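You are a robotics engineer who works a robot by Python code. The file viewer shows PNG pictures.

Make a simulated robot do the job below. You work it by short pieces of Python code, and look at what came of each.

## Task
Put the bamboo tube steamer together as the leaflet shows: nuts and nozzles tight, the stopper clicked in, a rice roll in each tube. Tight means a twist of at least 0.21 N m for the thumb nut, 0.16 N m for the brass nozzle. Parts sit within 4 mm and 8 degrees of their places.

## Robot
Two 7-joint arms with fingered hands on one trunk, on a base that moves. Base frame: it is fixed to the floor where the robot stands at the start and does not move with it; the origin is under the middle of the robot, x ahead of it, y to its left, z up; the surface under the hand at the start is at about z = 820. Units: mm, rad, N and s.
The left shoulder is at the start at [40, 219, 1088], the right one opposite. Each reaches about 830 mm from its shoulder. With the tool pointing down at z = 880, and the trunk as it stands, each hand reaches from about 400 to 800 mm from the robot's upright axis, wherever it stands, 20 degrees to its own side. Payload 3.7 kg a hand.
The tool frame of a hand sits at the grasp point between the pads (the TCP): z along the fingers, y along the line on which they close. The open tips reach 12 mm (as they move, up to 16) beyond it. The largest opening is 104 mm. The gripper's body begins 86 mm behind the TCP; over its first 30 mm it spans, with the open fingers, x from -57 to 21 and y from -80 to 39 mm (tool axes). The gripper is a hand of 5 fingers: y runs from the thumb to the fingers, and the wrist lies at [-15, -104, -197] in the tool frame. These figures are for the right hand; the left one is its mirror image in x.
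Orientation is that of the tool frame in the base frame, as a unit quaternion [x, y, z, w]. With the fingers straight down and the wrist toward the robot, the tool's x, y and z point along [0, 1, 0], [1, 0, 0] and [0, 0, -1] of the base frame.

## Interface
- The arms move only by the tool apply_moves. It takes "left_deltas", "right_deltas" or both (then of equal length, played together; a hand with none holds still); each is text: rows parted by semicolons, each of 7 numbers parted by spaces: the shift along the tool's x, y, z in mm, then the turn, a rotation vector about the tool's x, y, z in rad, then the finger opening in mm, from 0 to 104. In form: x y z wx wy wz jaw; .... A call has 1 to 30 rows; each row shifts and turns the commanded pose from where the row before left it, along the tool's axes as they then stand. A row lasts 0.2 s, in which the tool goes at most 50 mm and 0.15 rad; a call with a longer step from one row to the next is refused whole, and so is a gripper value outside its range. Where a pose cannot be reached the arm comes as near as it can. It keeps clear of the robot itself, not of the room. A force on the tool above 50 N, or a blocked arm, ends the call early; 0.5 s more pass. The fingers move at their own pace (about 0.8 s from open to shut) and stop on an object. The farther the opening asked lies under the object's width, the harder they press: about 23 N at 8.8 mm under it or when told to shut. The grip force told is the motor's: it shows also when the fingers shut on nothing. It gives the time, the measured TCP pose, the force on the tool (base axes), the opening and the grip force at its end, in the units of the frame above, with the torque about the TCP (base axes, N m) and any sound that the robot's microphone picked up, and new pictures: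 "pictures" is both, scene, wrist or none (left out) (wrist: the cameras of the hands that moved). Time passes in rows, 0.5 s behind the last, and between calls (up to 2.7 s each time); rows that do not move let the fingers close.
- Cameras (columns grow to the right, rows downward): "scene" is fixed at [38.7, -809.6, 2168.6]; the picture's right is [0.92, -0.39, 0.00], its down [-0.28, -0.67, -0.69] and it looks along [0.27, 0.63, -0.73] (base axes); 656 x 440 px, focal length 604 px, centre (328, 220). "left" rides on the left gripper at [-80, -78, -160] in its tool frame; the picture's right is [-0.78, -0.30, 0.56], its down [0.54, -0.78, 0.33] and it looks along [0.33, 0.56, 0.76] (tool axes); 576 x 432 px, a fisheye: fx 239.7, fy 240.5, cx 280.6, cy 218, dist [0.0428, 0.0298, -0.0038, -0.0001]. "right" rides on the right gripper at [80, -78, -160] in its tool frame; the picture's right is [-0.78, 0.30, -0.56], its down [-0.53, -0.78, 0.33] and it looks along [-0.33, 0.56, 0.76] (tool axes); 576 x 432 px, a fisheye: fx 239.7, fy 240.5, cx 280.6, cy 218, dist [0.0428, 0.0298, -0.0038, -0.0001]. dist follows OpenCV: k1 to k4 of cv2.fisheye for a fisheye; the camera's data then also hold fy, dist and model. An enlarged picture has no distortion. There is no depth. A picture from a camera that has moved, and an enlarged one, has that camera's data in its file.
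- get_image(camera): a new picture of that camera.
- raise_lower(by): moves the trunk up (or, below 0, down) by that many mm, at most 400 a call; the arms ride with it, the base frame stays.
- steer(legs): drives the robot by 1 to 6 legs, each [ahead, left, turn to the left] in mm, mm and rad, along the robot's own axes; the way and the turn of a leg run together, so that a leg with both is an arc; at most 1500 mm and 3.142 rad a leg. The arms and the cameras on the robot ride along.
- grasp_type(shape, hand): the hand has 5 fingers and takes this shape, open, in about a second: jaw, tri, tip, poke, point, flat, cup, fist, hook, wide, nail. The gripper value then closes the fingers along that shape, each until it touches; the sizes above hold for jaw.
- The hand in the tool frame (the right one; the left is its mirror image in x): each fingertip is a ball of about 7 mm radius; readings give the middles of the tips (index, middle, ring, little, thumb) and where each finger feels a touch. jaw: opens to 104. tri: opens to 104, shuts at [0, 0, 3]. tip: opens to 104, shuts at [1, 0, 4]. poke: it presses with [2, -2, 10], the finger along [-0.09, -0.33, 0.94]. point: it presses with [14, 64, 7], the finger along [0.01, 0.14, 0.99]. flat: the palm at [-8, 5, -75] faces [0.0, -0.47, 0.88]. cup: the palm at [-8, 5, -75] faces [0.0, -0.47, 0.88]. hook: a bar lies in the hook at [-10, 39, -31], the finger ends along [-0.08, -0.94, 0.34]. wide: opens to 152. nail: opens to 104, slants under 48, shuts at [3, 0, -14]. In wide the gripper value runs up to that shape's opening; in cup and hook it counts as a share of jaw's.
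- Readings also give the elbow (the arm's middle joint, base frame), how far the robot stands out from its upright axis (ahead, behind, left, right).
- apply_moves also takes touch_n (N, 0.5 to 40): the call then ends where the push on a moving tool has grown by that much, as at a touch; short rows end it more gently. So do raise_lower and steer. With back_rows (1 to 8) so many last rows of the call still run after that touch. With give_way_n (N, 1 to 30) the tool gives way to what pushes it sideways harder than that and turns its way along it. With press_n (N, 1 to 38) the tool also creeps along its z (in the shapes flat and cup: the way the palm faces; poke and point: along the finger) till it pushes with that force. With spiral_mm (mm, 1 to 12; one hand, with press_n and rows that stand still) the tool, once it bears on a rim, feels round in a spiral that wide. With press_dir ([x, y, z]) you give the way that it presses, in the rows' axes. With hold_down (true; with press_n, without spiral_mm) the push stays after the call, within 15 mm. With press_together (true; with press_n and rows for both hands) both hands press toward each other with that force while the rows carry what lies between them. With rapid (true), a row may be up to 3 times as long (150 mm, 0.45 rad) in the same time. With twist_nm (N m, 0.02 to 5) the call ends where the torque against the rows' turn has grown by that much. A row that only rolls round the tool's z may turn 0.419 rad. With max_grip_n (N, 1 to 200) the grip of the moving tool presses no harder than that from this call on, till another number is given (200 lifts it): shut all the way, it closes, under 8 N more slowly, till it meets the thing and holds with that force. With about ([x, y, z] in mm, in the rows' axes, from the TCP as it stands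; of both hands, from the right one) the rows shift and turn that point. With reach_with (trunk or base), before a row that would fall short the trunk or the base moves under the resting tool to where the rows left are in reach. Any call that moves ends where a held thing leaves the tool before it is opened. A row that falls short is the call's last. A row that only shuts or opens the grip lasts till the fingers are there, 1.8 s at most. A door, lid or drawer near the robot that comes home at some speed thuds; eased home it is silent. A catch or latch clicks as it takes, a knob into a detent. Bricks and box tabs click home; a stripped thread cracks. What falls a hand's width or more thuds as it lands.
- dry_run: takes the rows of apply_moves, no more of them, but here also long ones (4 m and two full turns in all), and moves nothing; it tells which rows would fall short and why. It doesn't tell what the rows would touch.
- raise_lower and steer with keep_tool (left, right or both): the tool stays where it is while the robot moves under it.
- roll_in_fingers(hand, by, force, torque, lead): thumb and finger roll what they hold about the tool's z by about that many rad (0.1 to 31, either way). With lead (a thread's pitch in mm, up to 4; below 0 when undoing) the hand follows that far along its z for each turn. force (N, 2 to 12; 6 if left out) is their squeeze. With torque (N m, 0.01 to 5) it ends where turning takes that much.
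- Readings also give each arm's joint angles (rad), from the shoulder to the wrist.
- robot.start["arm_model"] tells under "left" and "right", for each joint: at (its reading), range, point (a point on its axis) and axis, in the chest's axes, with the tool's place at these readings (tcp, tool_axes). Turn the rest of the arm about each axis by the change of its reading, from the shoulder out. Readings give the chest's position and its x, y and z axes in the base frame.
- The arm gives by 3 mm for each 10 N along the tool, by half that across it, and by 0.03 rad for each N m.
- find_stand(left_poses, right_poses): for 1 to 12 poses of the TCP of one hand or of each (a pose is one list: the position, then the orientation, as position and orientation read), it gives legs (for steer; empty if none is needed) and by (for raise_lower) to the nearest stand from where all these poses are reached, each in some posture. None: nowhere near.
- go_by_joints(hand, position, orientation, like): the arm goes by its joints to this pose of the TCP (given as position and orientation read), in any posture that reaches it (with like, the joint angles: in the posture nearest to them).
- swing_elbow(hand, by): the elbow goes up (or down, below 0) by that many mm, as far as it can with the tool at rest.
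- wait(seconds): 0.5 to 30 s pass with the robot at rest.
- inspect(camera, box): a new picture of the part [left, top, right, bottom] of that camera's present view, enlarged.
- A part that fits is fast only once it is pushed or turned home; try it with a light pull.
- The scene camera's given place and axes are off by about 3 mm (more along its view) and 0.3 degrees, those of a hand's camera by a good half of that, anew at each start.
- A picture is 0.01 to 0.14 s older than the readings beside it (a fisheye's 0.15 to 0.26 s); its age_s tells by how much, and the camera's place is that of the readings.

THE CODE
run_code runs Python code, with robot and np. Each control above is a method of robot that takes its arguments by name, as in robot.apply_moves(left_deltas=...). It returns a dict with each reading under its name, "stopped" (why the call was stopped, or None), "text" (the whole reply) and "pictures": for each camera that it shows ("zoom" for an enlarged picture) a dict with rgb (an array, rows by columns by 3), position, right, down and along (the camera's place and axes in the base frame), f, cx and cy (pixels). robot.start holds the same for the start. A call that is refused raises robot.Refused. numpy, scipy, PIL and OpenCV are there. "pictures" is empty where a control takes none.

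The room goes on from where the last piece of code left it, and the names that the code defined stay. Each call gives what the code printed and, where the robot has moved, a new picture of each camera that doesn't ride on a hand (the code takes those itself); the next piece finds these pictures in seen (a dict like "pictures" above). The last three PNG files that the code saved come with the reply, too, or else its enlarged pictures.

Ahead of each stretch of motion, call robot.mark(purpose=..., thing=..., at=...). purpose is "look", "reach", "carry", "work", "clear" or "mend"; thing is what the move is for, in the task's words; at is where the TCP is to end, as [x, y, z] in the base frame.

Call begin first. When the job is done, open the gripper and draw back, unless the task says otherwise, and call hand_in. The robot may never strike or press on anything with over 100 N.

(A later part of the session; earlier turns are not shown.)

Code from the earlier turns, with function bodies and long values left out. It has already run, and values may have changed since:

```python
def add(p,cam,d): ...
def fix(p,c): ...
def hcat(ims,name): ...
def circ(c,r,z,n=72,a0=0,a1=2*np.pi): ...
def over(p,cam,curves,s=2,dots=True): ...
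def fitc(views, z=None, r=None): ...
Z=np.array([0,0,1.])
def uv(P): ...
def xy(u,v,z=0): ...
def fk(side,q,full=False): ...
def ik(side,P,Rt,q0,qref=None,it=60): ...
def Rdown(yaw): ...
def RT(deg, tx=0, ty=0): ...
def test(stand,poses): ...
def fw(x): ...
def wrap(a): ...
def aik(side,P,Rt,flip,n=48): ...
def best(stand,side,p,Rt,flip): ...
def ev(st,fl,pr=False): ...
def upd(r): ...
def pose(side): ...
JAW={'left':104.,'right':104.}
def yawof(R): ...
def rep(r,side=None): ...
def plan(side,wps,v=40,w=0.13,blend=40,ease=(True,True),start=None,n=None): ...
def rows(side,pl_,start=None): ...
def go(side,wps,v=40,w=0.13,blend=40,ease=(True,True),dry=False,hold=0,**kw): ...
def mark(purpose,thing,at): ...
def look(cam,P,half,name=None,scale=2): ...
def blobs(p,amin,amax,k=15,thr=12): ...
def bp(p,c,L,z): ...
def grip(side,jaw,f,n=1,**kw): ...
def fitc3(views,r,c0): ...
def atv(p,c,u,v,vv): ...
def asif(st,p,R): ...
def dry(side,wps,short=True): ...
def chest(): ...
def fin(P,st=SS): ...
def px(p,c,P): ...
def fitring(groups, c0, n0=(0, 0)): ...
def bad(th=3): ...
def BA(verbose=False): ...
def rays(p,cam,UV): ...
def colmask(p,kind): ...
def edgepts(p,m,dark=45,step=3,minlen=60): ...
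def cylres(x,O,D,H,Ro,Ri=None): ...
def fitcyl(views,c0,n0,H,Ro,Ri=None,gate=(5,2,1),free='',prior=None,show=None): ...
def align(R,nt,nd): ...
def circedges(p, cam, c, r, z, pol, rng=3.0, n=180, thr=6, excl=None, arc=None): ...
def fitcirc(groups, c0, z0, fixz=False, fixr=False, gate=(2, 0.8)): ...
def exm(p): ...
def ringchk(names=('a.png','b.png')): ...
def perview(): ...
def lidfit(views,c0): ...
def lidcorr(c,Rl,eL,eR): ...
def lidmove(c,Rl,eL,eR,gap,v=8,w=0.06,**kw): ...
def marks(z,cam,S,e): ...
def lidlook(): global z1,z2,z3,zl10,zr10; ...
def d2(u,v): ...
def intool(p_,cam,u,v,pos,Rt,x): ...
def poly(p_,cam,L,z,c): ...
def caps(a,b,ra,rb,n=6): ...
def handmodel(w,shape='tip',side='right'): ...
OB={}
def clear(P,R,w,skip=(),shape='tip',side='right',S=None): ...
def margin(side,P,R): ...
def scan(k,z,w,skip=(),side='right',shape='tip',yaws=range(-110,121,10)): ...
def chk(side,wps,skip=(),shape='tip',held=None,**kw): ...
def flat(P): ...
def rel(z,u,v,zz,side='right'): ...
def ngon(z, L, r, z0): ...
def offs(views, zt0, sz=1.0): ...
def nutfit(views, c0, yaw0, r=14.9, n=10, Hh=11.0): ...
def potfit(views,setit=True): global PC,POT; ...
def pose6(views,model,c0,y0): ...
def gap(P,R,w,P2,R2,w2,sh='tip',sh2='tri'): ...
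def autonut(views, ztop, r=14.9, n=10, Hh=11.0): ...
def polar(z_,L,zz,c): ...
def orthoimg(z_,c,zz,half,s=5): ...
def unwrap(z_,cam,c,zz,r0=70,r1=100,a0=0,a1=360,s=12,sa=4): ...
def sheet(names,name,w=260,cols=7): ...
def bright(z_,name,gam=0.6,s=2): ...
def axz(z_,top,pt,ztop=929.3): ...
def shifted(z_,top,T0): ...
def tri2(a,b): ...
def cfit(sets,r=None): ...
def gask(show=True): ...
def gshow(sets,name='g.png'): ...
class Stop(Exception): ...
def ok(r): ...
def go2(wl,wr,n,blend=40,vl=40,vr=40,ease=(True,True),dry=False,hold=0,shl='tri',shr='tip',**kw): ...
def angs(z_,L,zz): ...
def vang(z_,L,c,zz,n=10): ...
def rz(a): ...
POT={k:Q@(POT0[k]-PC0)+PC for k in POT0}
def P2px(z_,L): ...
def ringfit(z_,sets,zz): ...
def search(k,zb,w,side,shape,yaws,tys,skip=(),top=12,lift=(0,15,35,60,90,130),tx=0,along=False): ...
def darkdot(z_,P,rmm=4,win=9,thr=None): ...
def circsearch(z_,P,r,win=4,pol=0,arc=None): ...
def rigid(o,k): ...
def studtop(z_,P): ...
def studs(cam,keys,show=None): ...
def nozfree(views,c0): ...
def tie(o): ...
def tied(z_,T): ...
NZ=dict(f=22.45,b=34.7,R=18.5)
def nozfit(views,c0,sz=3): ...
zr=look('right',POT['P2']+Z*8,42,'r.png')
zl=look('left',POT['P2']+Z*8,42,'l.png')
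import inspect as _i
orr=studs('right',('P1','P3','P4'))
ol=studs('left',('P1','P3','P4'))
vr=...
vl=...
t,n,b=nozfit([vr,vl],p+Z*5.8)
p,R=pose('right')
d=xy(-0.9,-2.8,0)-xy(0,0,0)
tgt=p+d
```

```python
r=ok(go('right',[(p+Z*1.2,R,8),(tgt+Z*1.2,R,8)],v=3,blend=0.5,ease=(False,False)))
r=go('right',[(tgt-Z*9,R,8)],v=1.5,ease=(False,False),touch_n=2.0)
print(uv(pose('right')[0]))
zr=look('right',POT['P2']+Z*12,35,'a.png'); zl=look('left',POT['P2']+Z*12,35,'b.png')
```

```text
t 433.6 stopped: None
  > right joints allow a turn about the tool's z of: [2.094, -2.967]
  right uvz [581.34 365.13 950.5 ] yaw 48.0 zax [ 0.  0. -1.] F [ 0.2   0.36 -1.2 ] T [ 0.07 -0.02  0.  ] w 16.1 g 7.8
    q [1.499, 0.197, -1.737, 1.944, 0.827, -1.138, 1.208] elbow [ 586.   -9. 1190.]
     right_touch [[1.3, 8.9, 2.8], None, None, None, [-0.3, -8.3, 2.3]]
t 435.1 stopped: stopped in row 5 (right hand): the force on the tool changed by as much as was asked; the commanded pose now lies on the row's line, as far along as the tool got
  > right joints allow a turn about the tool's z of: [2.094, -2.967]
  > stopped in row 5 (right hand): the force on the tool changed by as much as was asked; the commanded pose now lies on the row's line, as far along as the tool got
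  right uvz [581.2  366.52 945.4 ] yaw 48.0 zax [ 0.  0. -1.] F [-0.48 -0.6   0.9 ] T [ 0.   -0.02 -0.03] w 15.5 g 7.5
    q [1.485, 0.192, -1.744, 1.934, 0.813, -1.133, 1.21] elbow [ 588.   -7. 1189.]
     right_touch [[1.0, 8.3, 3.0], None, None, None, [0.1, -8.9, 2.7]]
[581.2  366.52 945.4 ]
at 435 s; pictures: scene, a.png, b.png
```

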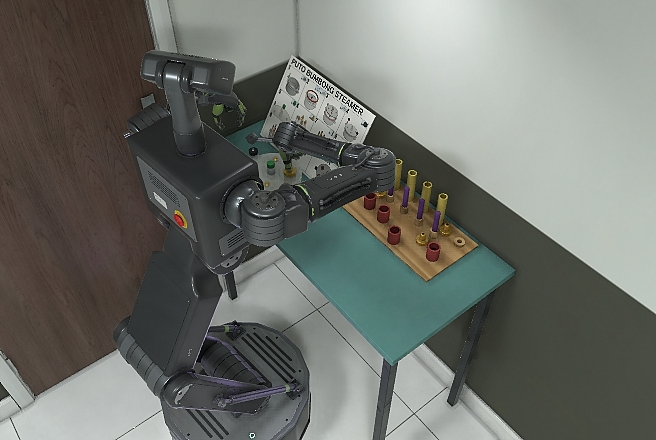

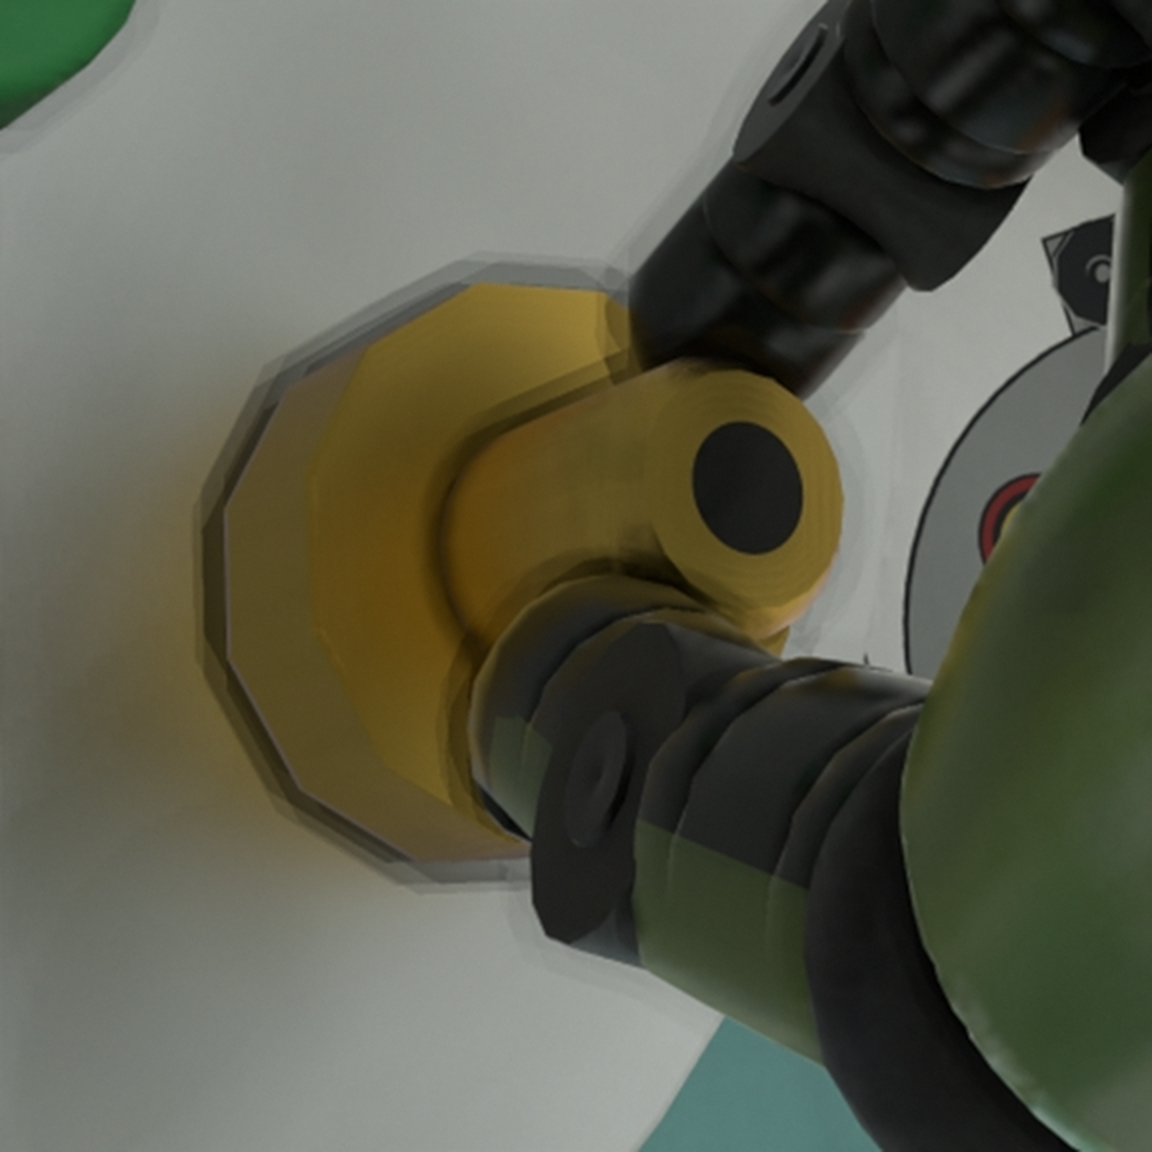

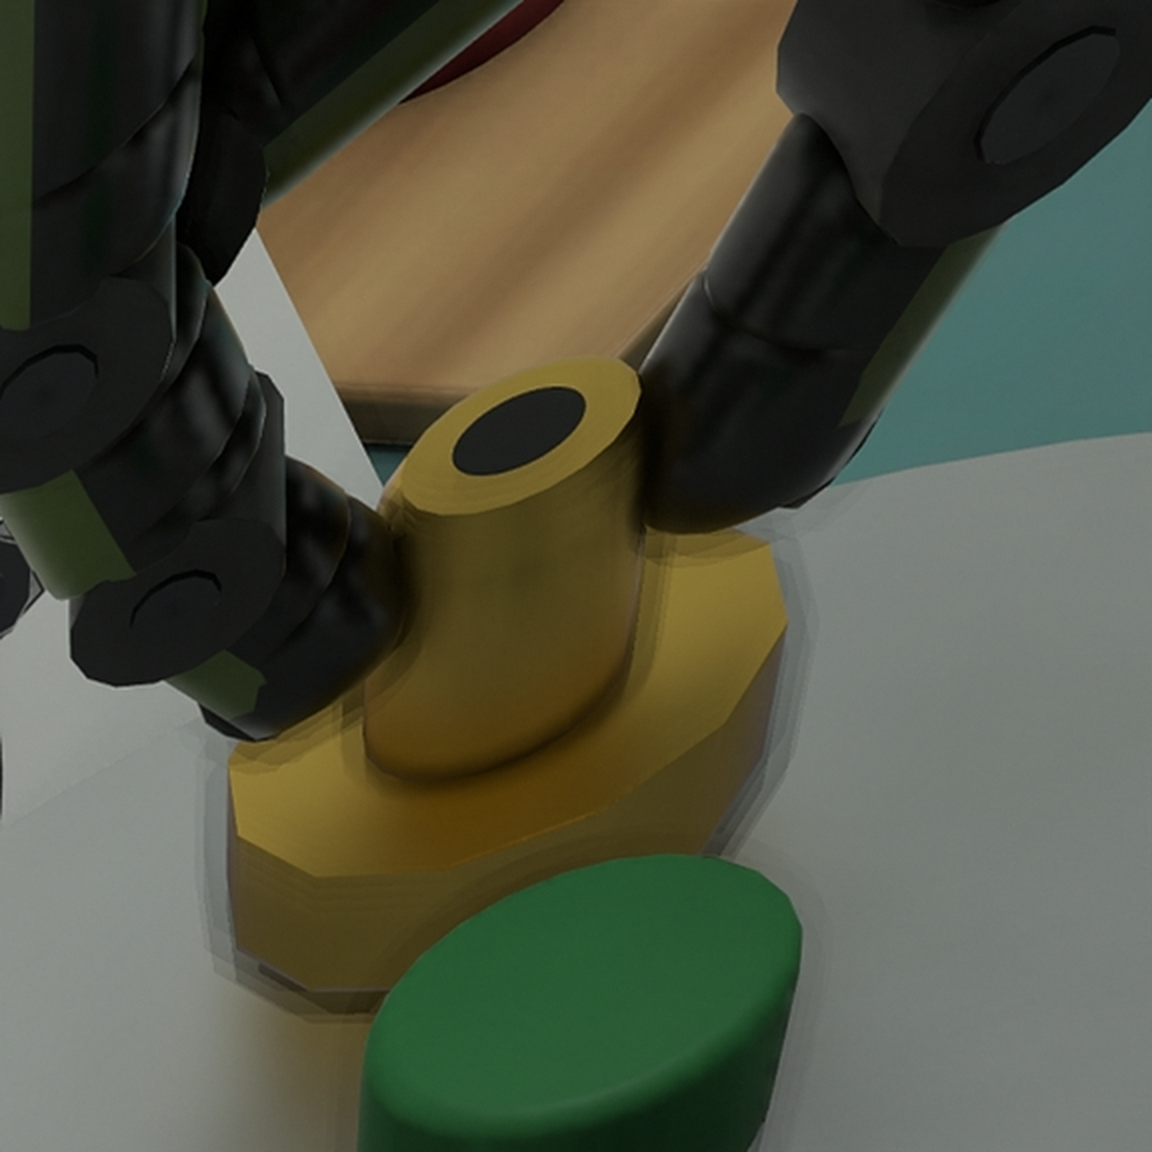

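```python
p,R=pose('right')
orr=studs('right',('P1','P3','P4')); ol=studs('left',('P1','P3','P4'))
vr=(tied(zr,tie(orr)),(748,488),[(473,283),(607,293),(365,348),(310,462),(312,627)],[(282,395),(226,502),(228,658),(298,790),(412,861)])
vl=(tied(zl,tie(ol)),(519,431),[(229,763),(237,835),(314,876),(447,868),(609,808),(787,625),(772,545)],[(238,947),(311,990)])
t,n,b=nozfit([vr,vl],p+Z*4)
print('P2',uv(POT['P2']),'d',uv(b-POT['P2']))
for v_ in (vr,vl): nozfit([v_],p+Z*4)
print(R.T@(t-p))
```

```text
right P1 [585.97 447.05 918.62] d [0.63 1.39 0.  ] r 4.76 e 0.03
   right P3 [499.7  367.99 918.61] d [-0.08  0.39  0.  ] r 4.84 e 0.02
   right P4 [503.34 450.7  918.6 ] d [-0.09  1.32  0.  ] r 4.84 e 0.03
   left P1 [585.72 445.75 918.62] d [0.39 0.09 0.  ] r 4.75 e 0.04
   left P3 [499.73 366.93 918.61] d [-0.04 -0.67  0.  ] r 4.82 e 0.03
   left P4 [503.27 449.36 918.6 ] d [-0.16 -0.02  0.  ] r 4.81 e 0.03
  nozzle top [582.05 363.27 947.42] n [ 0. -0.  1.] bottom [581.98 363.31 912.72] rms 0.39
P2 [581.39 364.04 918.6 ] d [ 0.59 -0.73 -5.88]
  nozzle top [581.03 363.14 949.01] n [-0.01 -0.    1.  ] bottom [581.31 363.18 914.31] rms 0.23
  nozzle top [581.96 363.38 947.46] n [-0.    0.01  1.  ] bottom [582.02 363.22 912.76] rms 0.36
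[-2.81 -1.84 -2.02]
at 435 s; pictures: 653_zoom.png, 655_zoom.png, 657_zoom.png
```

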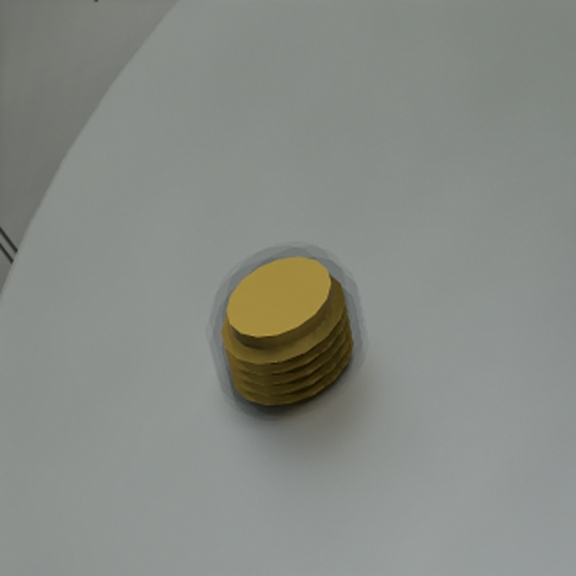

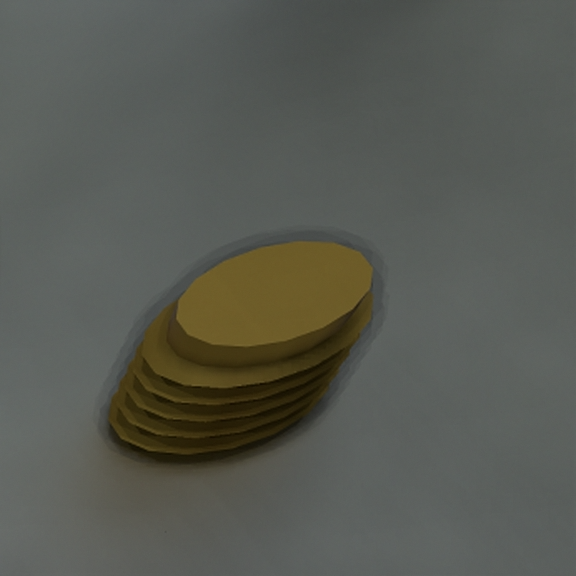

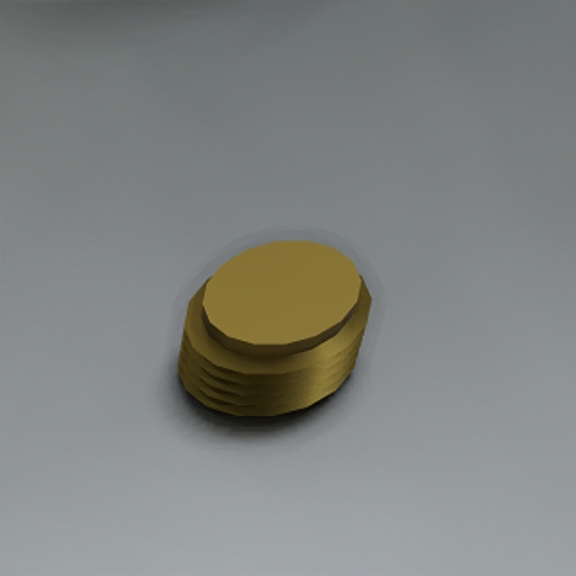

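```python
POT['P2']=xy(581.8,363.3,918.6); POT['P3']=xy(499.8,367.0,918.6)
p,R=pose('right')
rel(zr,748,488,948)
tgt=p+xy(0,-1.2,0)-xy(0,0,0)
mark('work','brass nozzle',tgt-Z*5)
r=ok(go('right',[(tgt-Z*0.3,R,8)],v=3,ease=(False,False),max_grip_n=4))
r=robot.roll_in_fingers(hand='right',by=21,force=4,torque=0.05,lead=2.0); rep(r,'right'); print(r['text'][:600])
zr=look('right',POT['P2']+Z*12,35,'a.png'); zl=look('left',POT['P2']+Z*12,35,'b.png')
```

```text
world [581.97 364.26 948.  ] tool [-2.09 -1.15 -2.6 ]
t 435.8 stopped: None
  > right joints allow a turn about the tool's z of: [2.269, -2.967]
  right uvz [581.89 364.88 944.3 ] yaw 48.0 zax [ 0.  0. -1.] F [-1.63  0.86 -0.2 ] T [-0.01  0.02 -0.02] w 15.8 g 4.5
    q [1.485, 0.197, -1.742, 1.937, 0.813, -1.133, 1.208] elbow [ 585.   -7. 1187.]
     right_touch [[0.8, 9.0, 4.6], None, None, None, [0.0, -7.5, 2.8]]
t 493.1 stopped: None
  > fingers rolled: 20.996
  > strokes: 29
  right uvz [582.67 363.94 938.9 ] yaw 48.0 zax [ 0. -0. -1.] F [-0.54 -0.06  0.8 ] T [-0.02 -0.   -0.03] w 23.4 g 0.1
    q [1.473, 0.199, -1.751, 1.934, 0.796, -1.127, 1.21] elbow [ 585.   -7. 1180.]
time_s: 493.1
left_position: [349.7, 740.5, 968.2]
left_orientation: [0.703, 0.711, 0.001, -0.001]
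left_ft_force: [0.1, -0.2, 0.0]
left_wrist_torque: [0.05, 0.01, 0.02]
left_gripper_width: 41.6
left_grasp_force: 0.1
left_shape: tri
left_fingertips: [[-7.7, 27.0, 4.2], [8.9, 28.6, 3.7], [24.7, -6.6, -54.9], [36.8, -8.1, -60.6], [-0.5, -28.1, 3.4]]
left_joint angles: [0.147, 0.431, 0.576, 2.208, 0.864, -1.943, -0.375]
left_elbow: [99.5, 635.3, 941.4]
right_position: [465.1, 505.6, 938.9]
right_orientation: [0.23, 0.973, 0.0, 0.001]
right_ft_force: [-0.5, -0.2, 0.8]
right_wrist_torque: [-0.02, -0
at 493 s; pictures: scene, a.png, b.png
```

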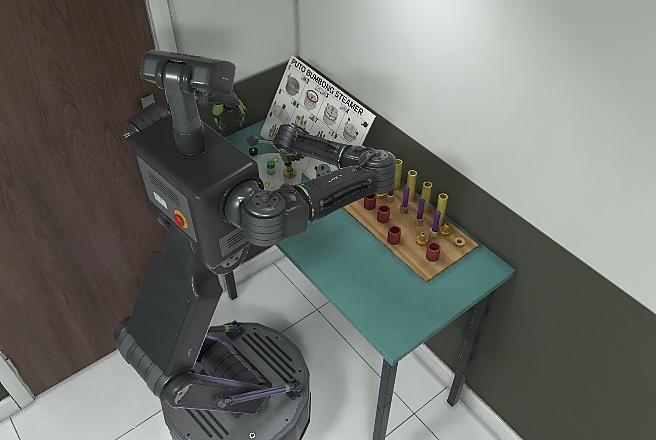

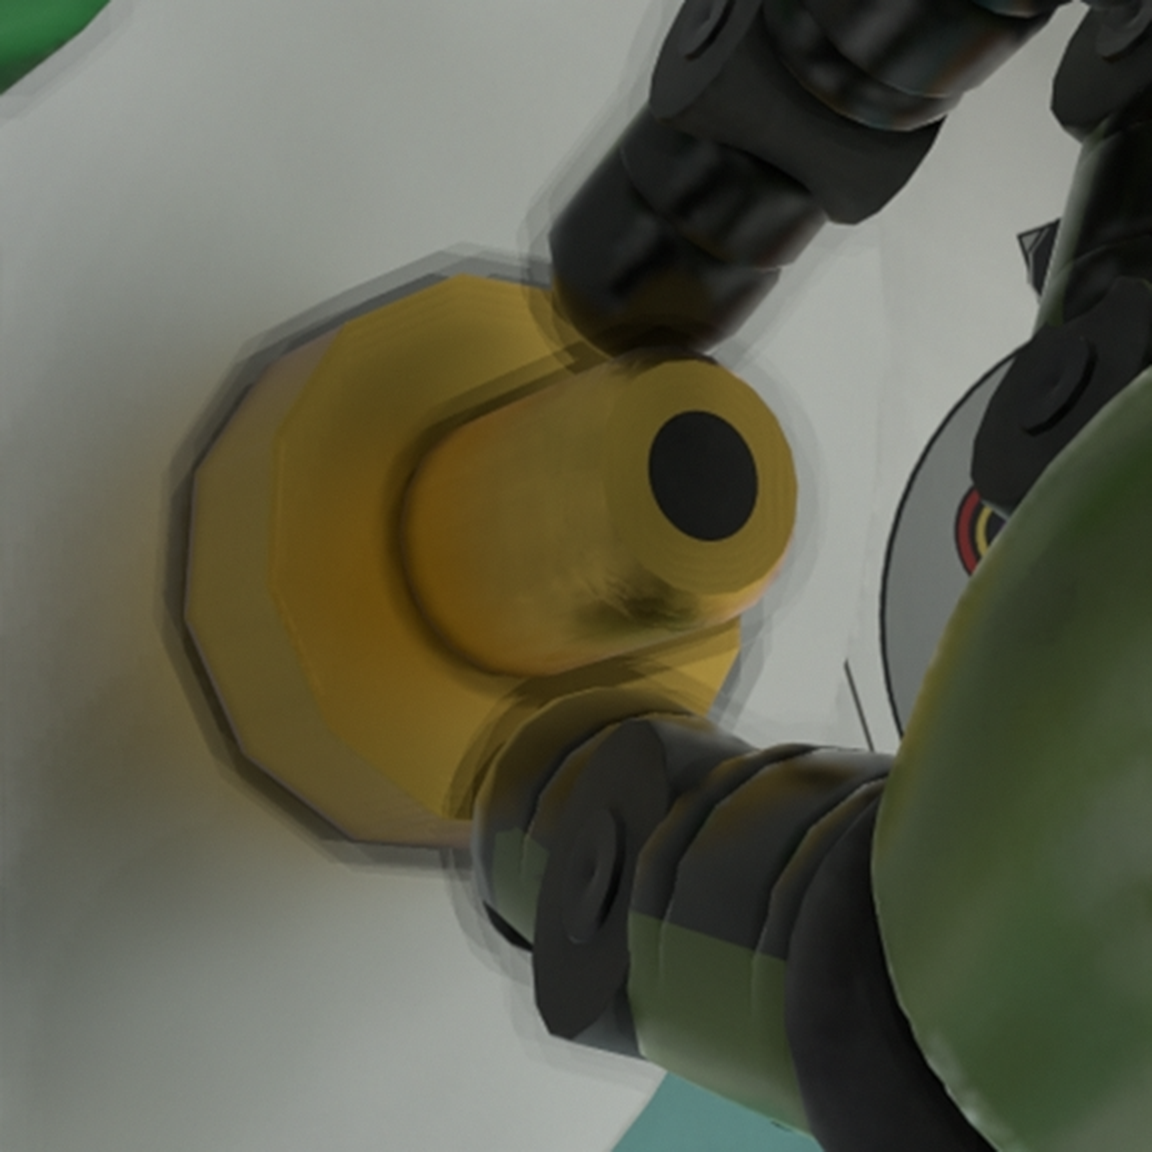

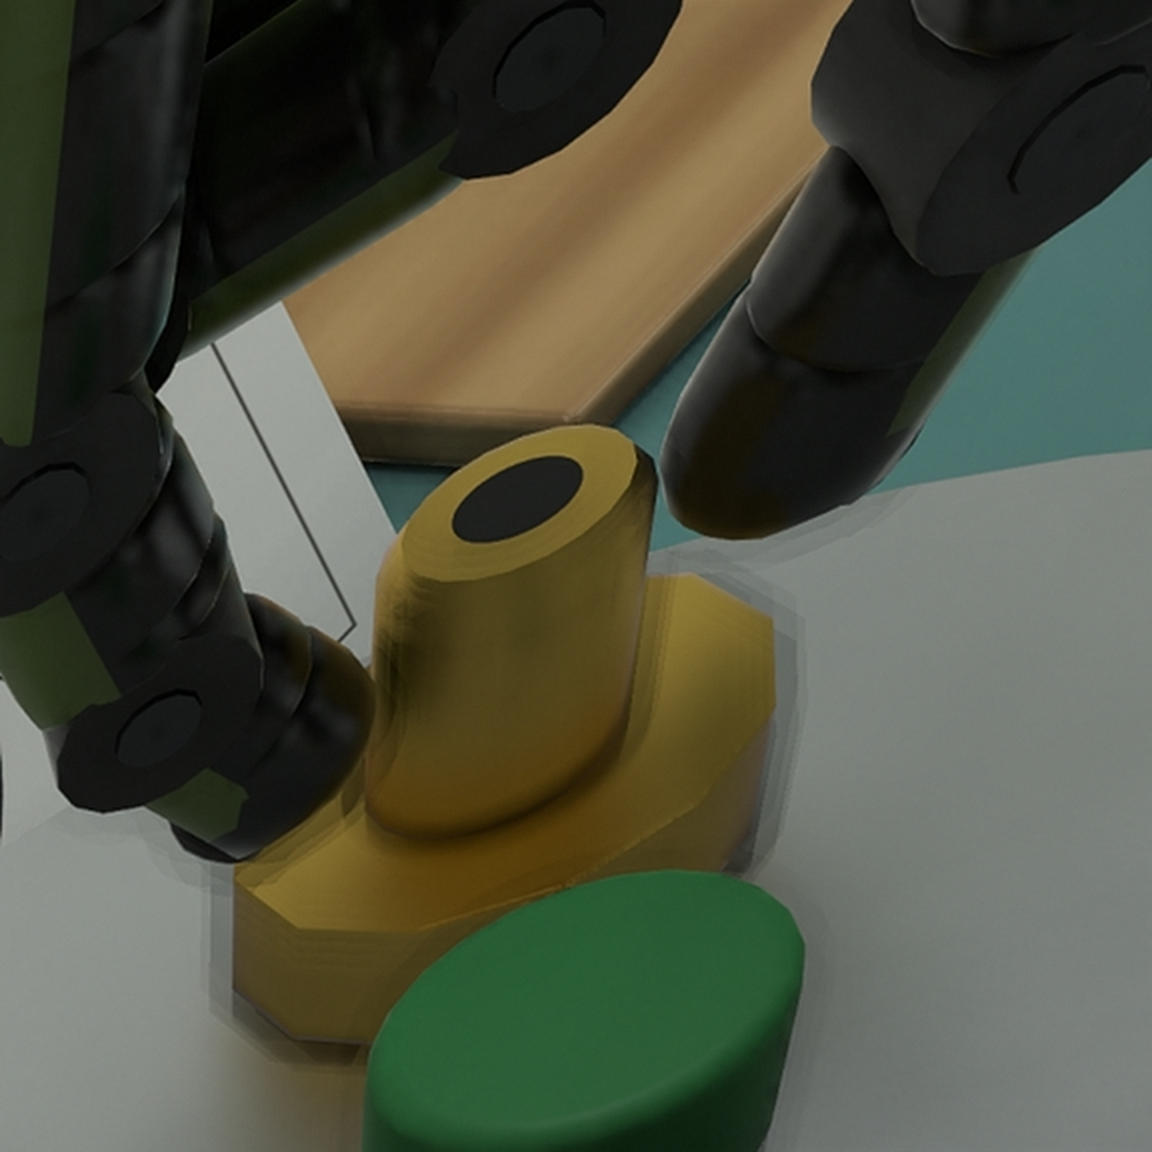

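```python
print(r['text'][-500:])
p,R=pose('right')
orr=studs('right',('P1','P3','P4')); ol=studs('left',('P1','P3','P4'))
vr=(tied(zr,tie(orr)),(703,475),[(460,274),(343,324),(276,440),(272,590),(326,725)],[(192,472),(185,610),(242,750),(350,838)])
vl=(tied(zl,tie(ol)),(517,499),[(236,882),(301,928),(428,927),(697,802),(775,705),(771,619),(694,574)],[(233,988),(300,1040)])
t,n,b=nozfit([vr,vl],p+Z*4)
for v_ in (vr,vl): nozfit([v_],p+Z*4)
rel(zr,703,475,t[2])
print(NZ)
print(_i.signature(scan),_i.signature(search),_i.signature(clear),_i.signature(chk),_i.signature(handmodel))
print(OB.keys()); print([(uv(a),b) for a,b in OB['pot']] if 'pot' in OB else None)
```

```text
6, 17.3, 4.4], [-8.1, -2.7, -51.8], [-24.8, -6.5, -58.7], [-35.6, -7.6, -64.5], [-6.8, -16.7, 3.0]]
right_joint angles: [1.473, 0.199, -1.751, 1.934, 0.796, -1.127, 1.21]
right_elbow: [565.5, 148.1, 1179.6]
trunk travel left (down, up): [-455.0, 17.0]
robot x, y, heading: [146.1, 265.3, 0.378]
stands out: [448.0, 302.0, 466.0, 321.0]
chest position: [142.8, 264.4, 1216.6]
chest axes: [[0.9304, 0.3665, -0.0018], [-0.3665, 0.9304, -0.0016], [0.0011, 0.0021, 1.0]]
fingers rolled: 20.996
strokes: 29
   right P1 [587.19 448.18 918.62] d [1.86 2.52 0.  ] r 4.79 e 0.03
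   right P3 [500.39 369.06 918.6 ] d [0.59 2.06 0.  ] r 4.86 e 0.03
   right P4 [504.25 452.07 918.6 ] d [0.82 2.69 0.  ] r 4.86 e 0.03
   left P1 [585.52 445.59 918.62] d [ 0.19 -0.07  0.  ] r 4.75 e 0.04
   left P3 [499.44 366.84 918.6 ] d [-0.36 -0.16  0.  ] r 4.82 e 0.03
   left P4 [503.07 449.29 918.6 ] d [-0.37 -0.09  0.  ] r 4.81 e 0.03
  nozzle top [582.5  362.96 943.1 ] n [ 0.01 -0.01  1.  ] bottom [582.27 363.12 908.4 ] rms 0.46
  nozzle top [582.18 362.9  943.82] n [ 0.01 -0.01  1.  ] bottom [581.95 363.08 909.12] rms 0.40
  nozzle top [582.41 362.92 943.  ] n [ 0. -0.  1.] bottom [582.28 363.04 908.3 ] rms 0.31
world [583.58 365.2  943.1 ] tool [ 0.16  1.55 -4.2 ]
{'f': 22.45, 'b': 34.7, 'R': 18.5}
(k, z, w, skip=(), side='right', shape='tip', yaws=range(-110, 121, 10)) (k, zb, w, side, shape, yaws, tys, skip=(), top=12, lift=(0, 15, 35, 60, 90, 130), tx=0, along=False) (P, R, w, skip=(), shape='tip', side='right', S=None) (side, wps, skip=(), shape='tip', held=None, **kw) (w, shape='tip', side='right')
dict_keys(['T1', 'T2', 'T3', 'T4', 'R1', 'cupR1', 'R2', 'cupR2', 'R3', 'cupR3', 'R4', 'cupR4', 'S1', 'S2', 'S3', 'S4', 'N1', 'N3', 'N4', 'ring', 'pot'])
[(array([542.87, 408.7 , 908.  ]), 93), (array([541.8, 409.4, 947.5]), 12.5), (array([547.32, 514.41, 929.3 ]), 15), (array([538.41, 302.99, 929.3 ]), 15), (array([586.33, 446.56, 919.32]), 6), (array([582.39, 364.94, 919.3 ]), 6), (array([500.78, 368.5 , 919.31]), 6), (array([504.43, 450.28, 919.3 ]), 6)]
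at 493 s; pictures: 672_zoom.png, 674_zoom.png, 676_zoom.png
```

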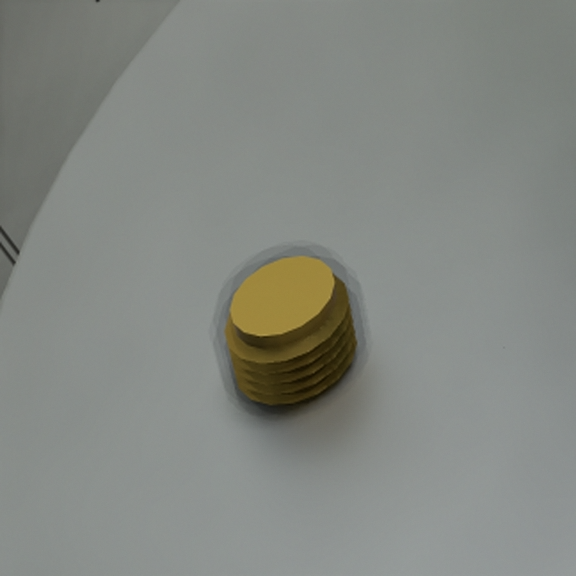

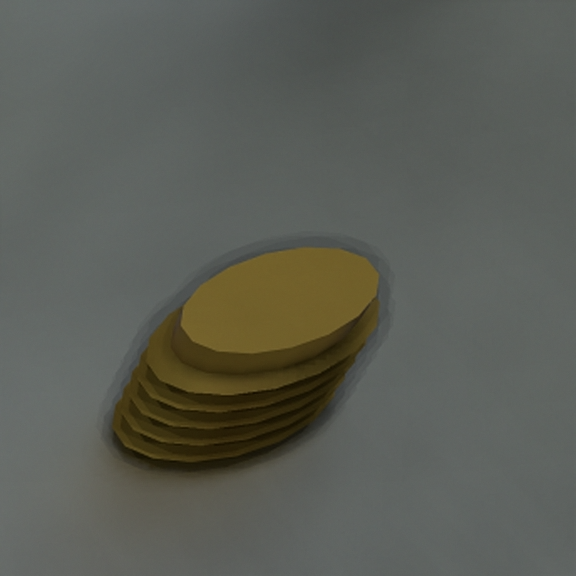

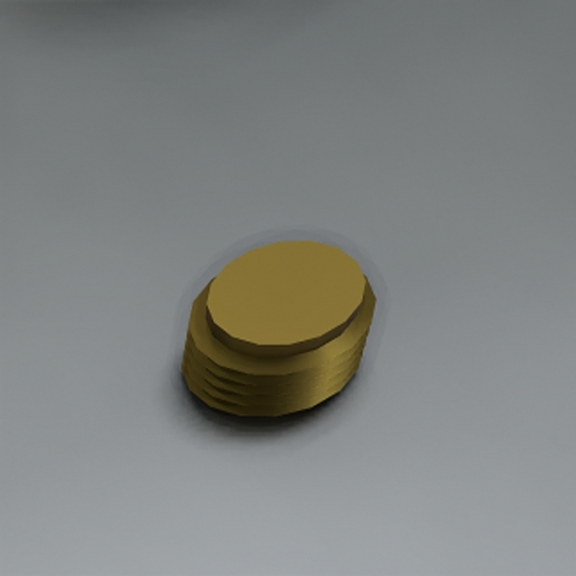

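```python
JAW['right']=23
p,R=pose('right')
tgt=p+R@np.array([0.5,1.5,1.2])
r=ok(go('right',[(tgt,R,23)],v=4,ease=(False,False)))
r=robot.roll_in_fingers(hand='right',by=10,force=4,torque=0.05,lead=1.5); rep(r,'right'); print(r['text'][-200:])
zr=look('right',POT['P2']+Z*12,35,'a.png'); zl=look('left',POT['P2']+Z*12,35,'b.png')
```

```text
t 493.6 stopped: None
  > right joints allow a turn about the tool's z of: [2.094, -2.967]
  right uvz [582.79 365.15 937.  ] yaw 48.0 zax [ 0. -0. -1.] F [ 0.24 -0.27  0.7 ] T [-0.02 -0.01  0.01] w 24.6 g 0.0
    q [1.47, 0.194, -1.751, 1.927, 0.796, -1.126, 1.208] elbow [ 585.   -8. 1183.]
t 549.7 stopped: the twist at the wrist rose to the torque asked for
  > fingers rolled: 1.449
  > strokes: 2
  > stopped: the twist at the wrist rose to the torque asked for
  right uvz [582.97 366.55 936.6 ] yaw 67.8 zax [ 0. -0. -1.] F [-0.01 -0.41  0.4 ] T [-0.03 -0.04 -0.02] w 38.4 g 0.3
    q [1.447, 0.251, -1.723, 1.862, 0.984, -0.908, 0.724] elbow [ 585.  -27. 1180.]
, 263.1, 1220.1]
chest axes: [[0.9304, 0.3666, -0.0019], [-0.3666, 0.9304, -0.0015], [0.0012, 0.002, 1.0]]
fingers rolled: 1.449
strokes: 2
stopped: the twist at the wrist rose to the torque asked for
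at 550 s; pictures: scene, a.png, b.png
```

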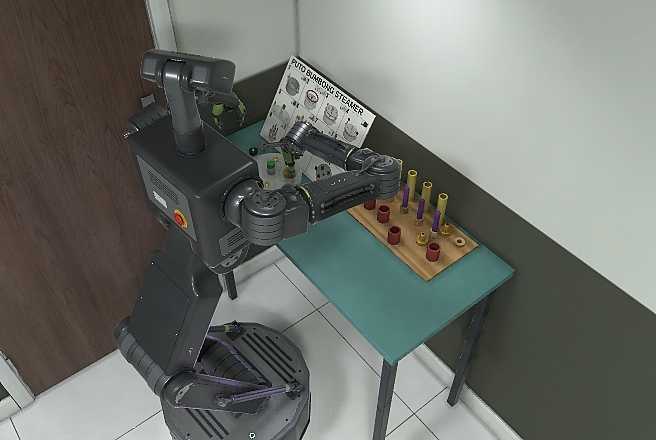

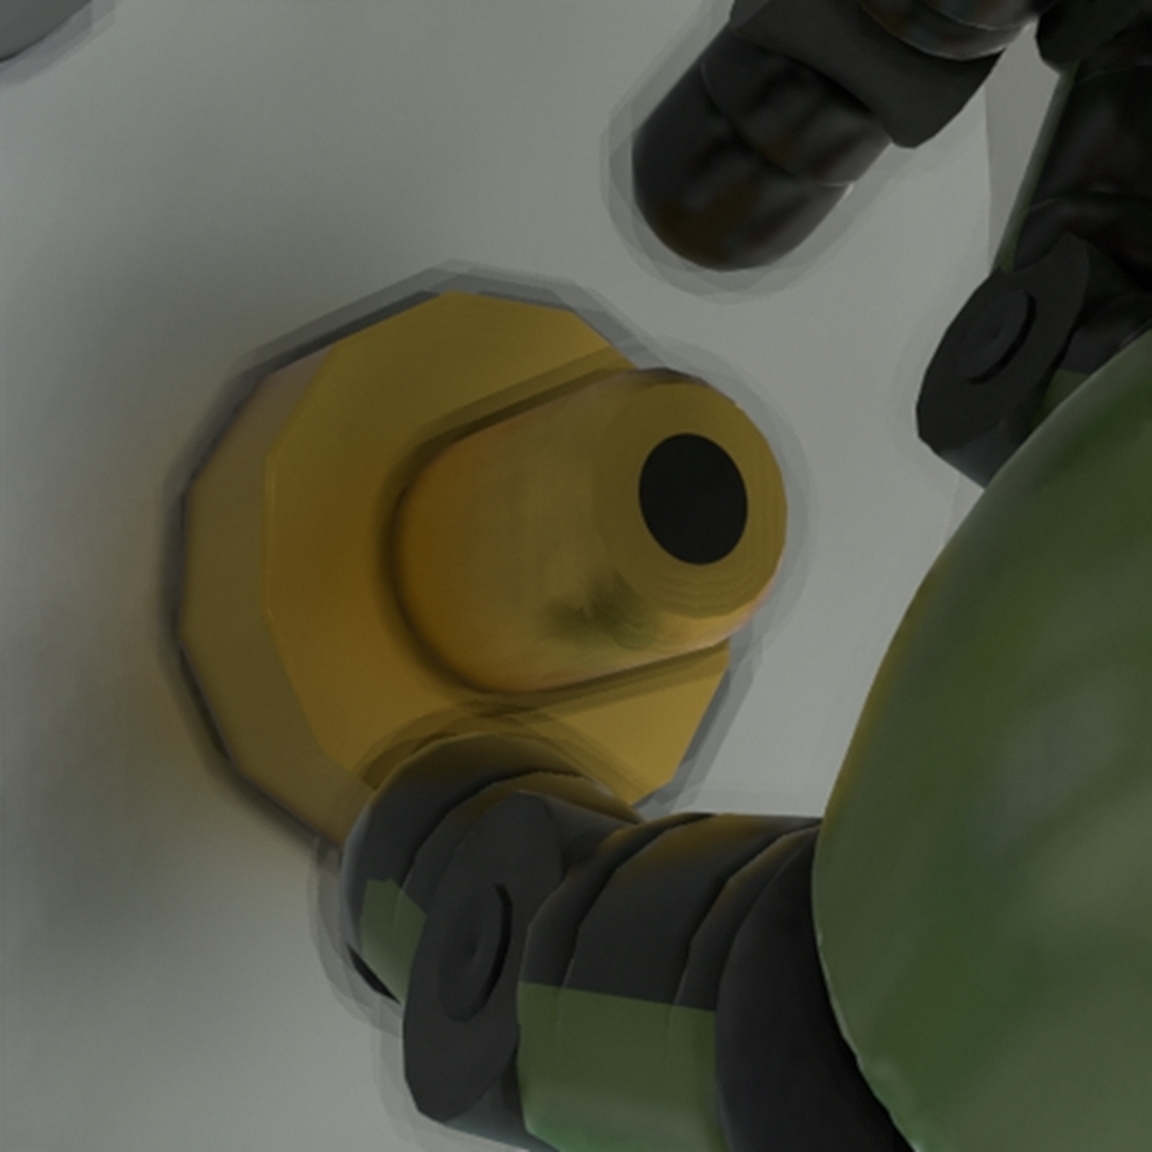

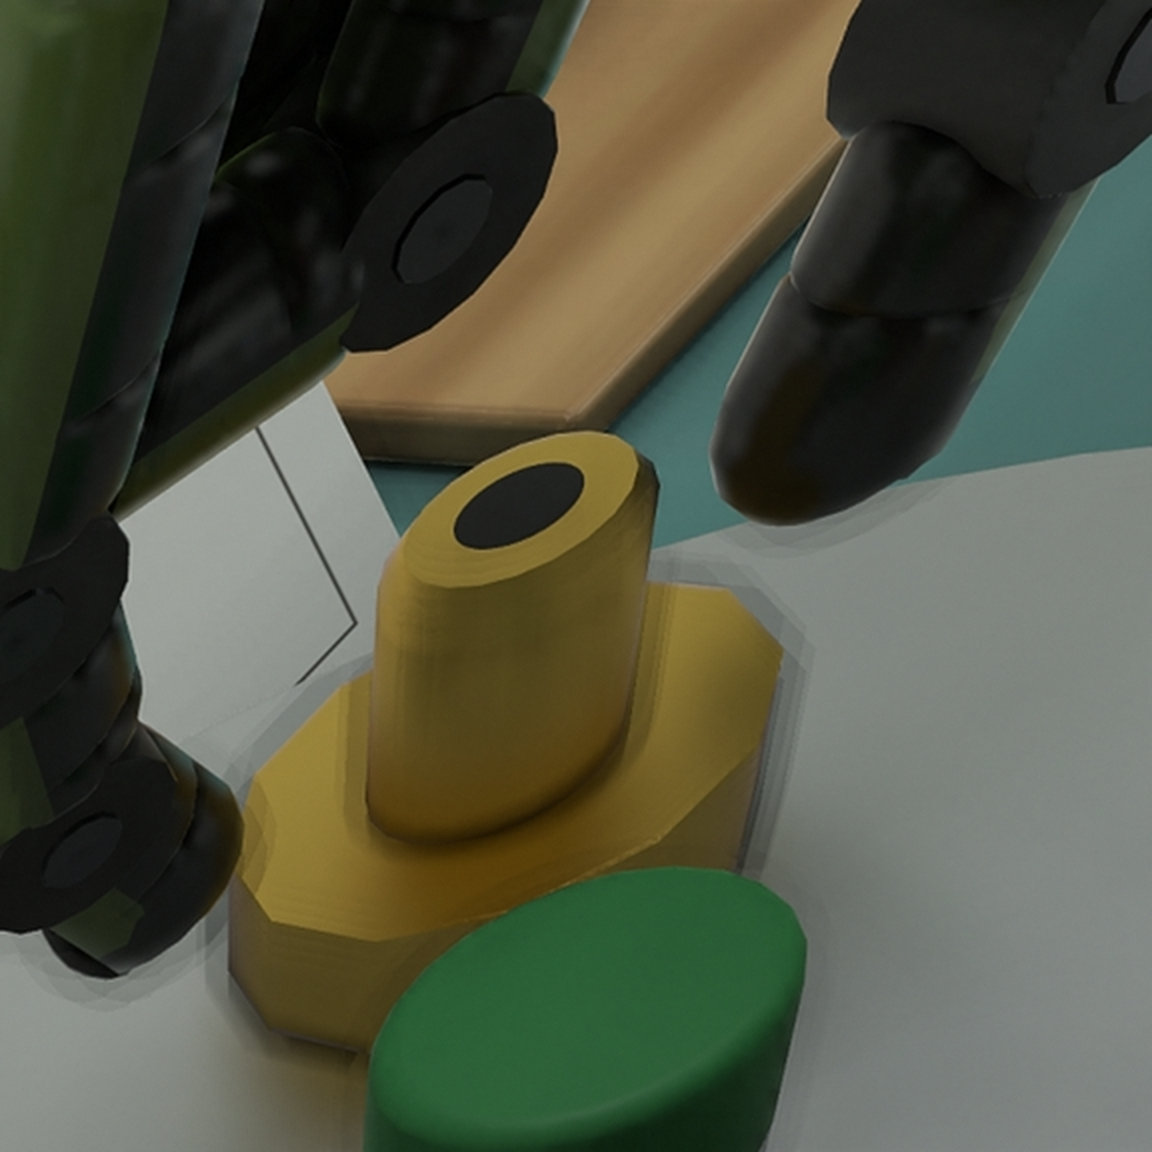

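```python
JAW['right']=38
p,R=pose('right')
P,t=rel(zr,693,498,942.6)
tgt=p+R@np.array([t[0]+0.6,t[1]+0.2,0.8])
for y in (68,50,30,10,0,-10): print(y, clear(tgt,RT(y,0,0),16))
mark('work','brass nozzle',tgt)
r=ok(go('right',[(tgt,R,22)],v=4,ease=(False,False),max_grip_n=18))
r=robot.apply_moves(right_deltas='0 0 0 0 0 0 5;0 0 0 0 0 0 5;0 0 0 0 0 0 5;0 0 0 0 0 0 5',max_grip_n=18); JAW['right']=5; rep(r,'right')
print(r['right_fingertips'])
zr=look('right',POT['P2']+Z*12,35,'a.png'); zl=look('left',POT['P2']+Z*12,35,'b.png')
```

```text
world [582.12 364.4  942.6 ] tool [-0.03 -2.32 -6.  ]
68 (np.float64(8.09913493923968), 'pot')
50 (np.float64(7.98448126904706), 'pot')
30 (np.float64(7.892896204377224), 'pot')
10 (np.float64(7.849380766784674), 'pot')
0 (np.float64(7.847490749160019), 'pot')
-10 (np.float64(7.8590519769617915), 'pot')
t 550.5 stopped: None
  > right joints allow a turn about the tool's z of: [2.443, -2.618]
  right uvz [579.99 364.78 934.2 ] yaw 67.8 zax [ 0. -0. -1.] F [-0.03 -0.1  -0.2 ] T [0.02 0.03 0.04] w 27.3 g 0.2
    q [1.443, 0.255, -1.724, 1.873, 0.976, -0.911, 0.733] elbow [ 586.  -28. 1176.]
t 553.2 stopped: None
  > right joints allow a turn about the tool's z of: [2.443, -2.618]
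  right uvz [579.65 364.66 935.3 ] yaw 67.9 zax [ 0. -0. -1.] F [-2.12  0.58 -0.3 ] T [ 0.03 -0.05  0.02] w 12.7 g 17.6
    q [1.443, 0.258, -1.724, 1.874, 0.976, -0.909, 0.733] elbow [ 585.  -27. 1179.]
     right_mean force [-0.57, 0.29, 0.05]
     right_touch [[-0.4, 8.3, 4.0], None, None, None, [0.1, -8.1, 2.6]]
[[0.8, 12.2, 4.2], [-7.6, -1.7, -59.7], [-25.0, -4.5, -65.3], [-36.5, -5.3, -71.0], [-0.7, -13.2, 3.4]]
at 553 s; pictures: scene, a.png, b.png
```

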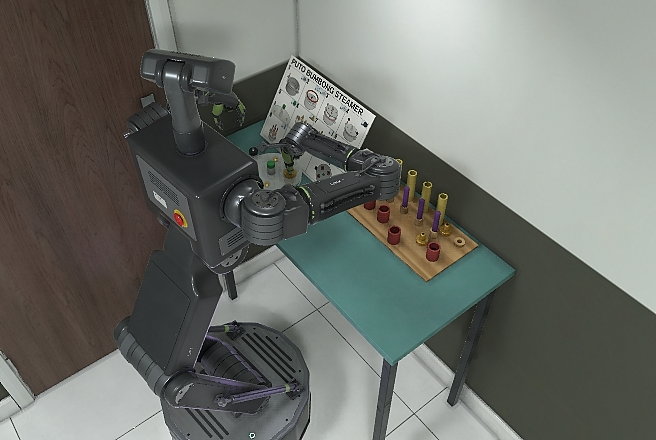

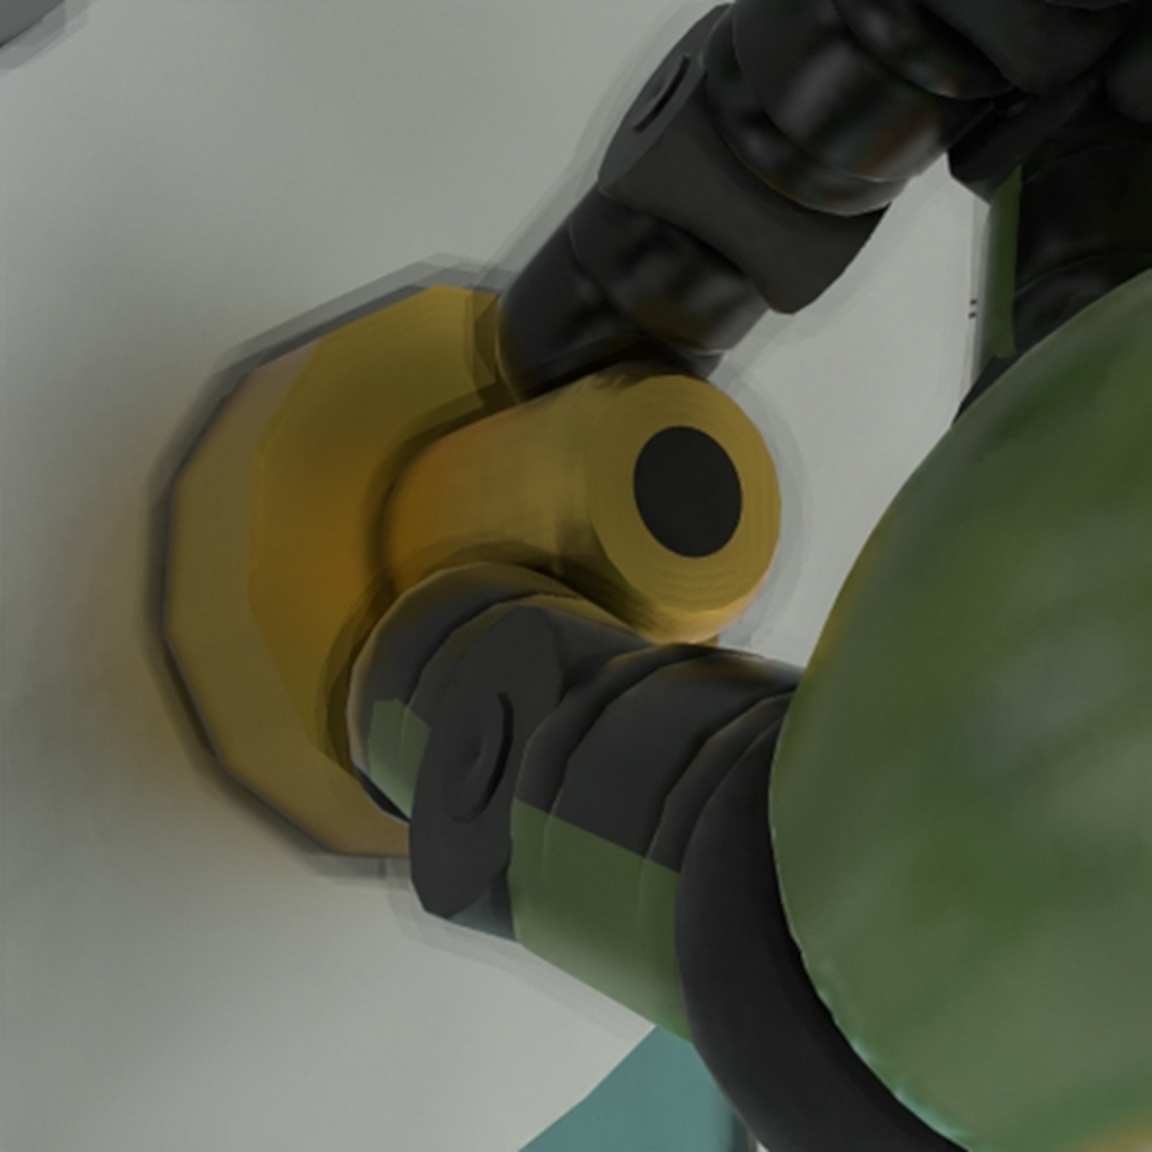

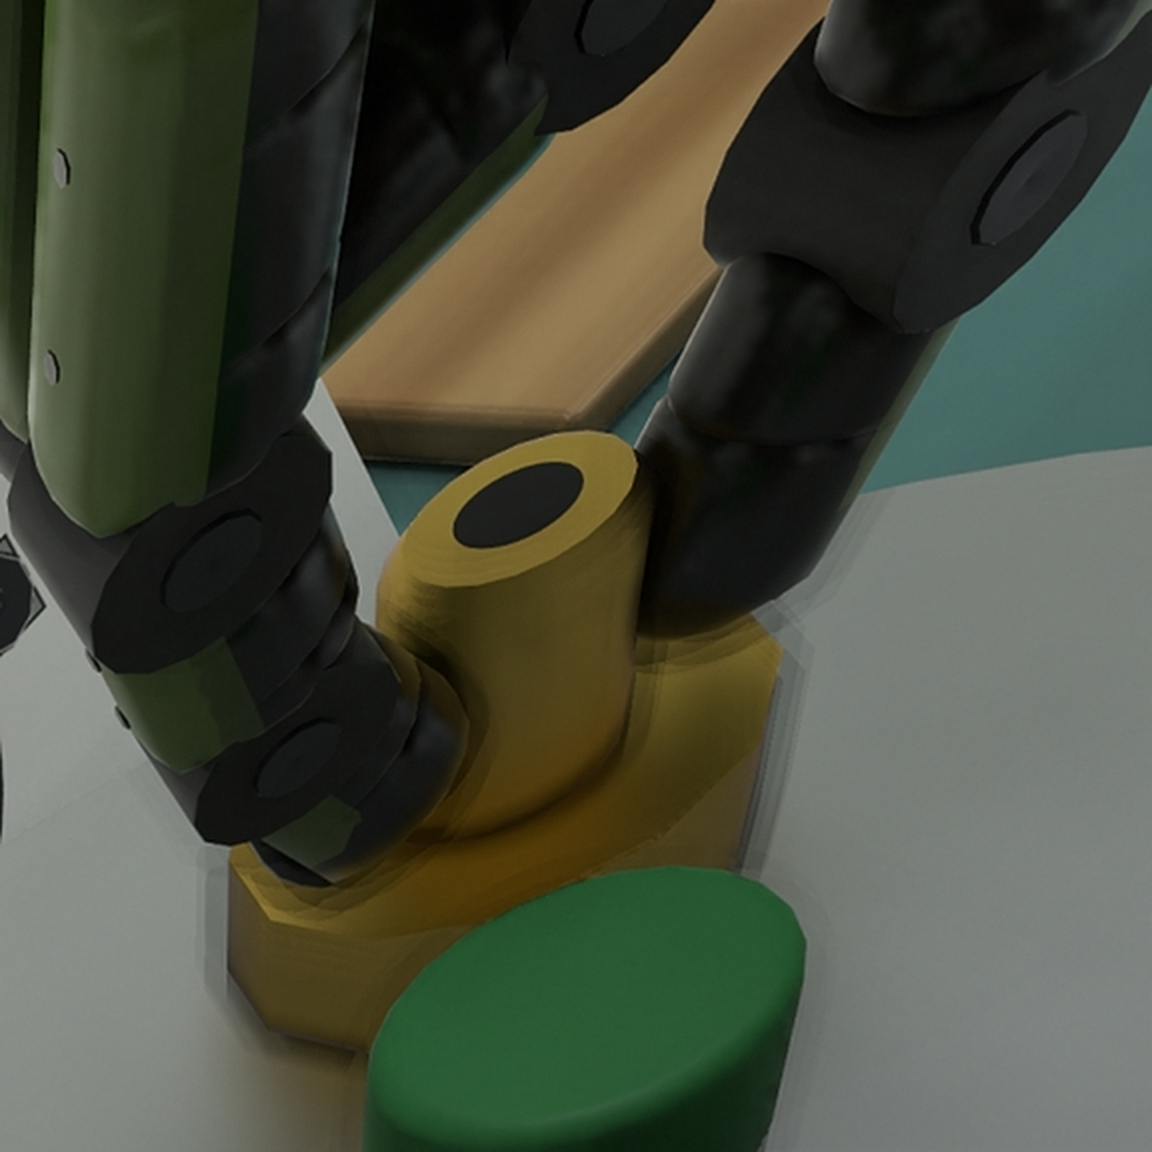

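```python
g=robot.get_image(camera='left'); print([k for k in g.keys()])
def twist(ang,nm,step=0.06,side='right',**kw):
    n=int(np.ceil(abs(ang)/step)); j=JAW[side]
    rw=['0 0 0 0 0 %.4f %g'%(ang/n,j)]*n
    r=robot.apply_moves(**{side+'_deltas':';'.join(rw)},twist_nm=nm,**kw); return rep(r,side)
r=twist(0.6,0.2)
zr=look('right',POT['P2']+Z*12,35,'a.png'); zl=look('left',POT['P2']+Z*12,35,'b.png')
```

```text
['stopped', 'text', 'taken', 'pictures']
t 554.4 stopped: stopped in row 4 (right hand): the held thing left the tool; the commanded pose is now the measured one
  > right joints allow a turn about the tool's z of: [2.443, -2.793]
  > stopped in row 4 (right hand): the held thing left the tool; the commanded pose is now the measured one
  right uvz [578.53 365.49 935.9 ] yaw 60.1 zax [-0.  0. -1.] F [-1.57  0.33 -0.9 ] T [ 0.02  0.   -0.01] w 8.4 g 16.6
    q [1.445, 0.241, -1.719, 1.904, 0.89, -0.995, 0.925] elbow [ 586.  -19. 1173.]
at 554 s; pictures: scene, a.png, b.png
```

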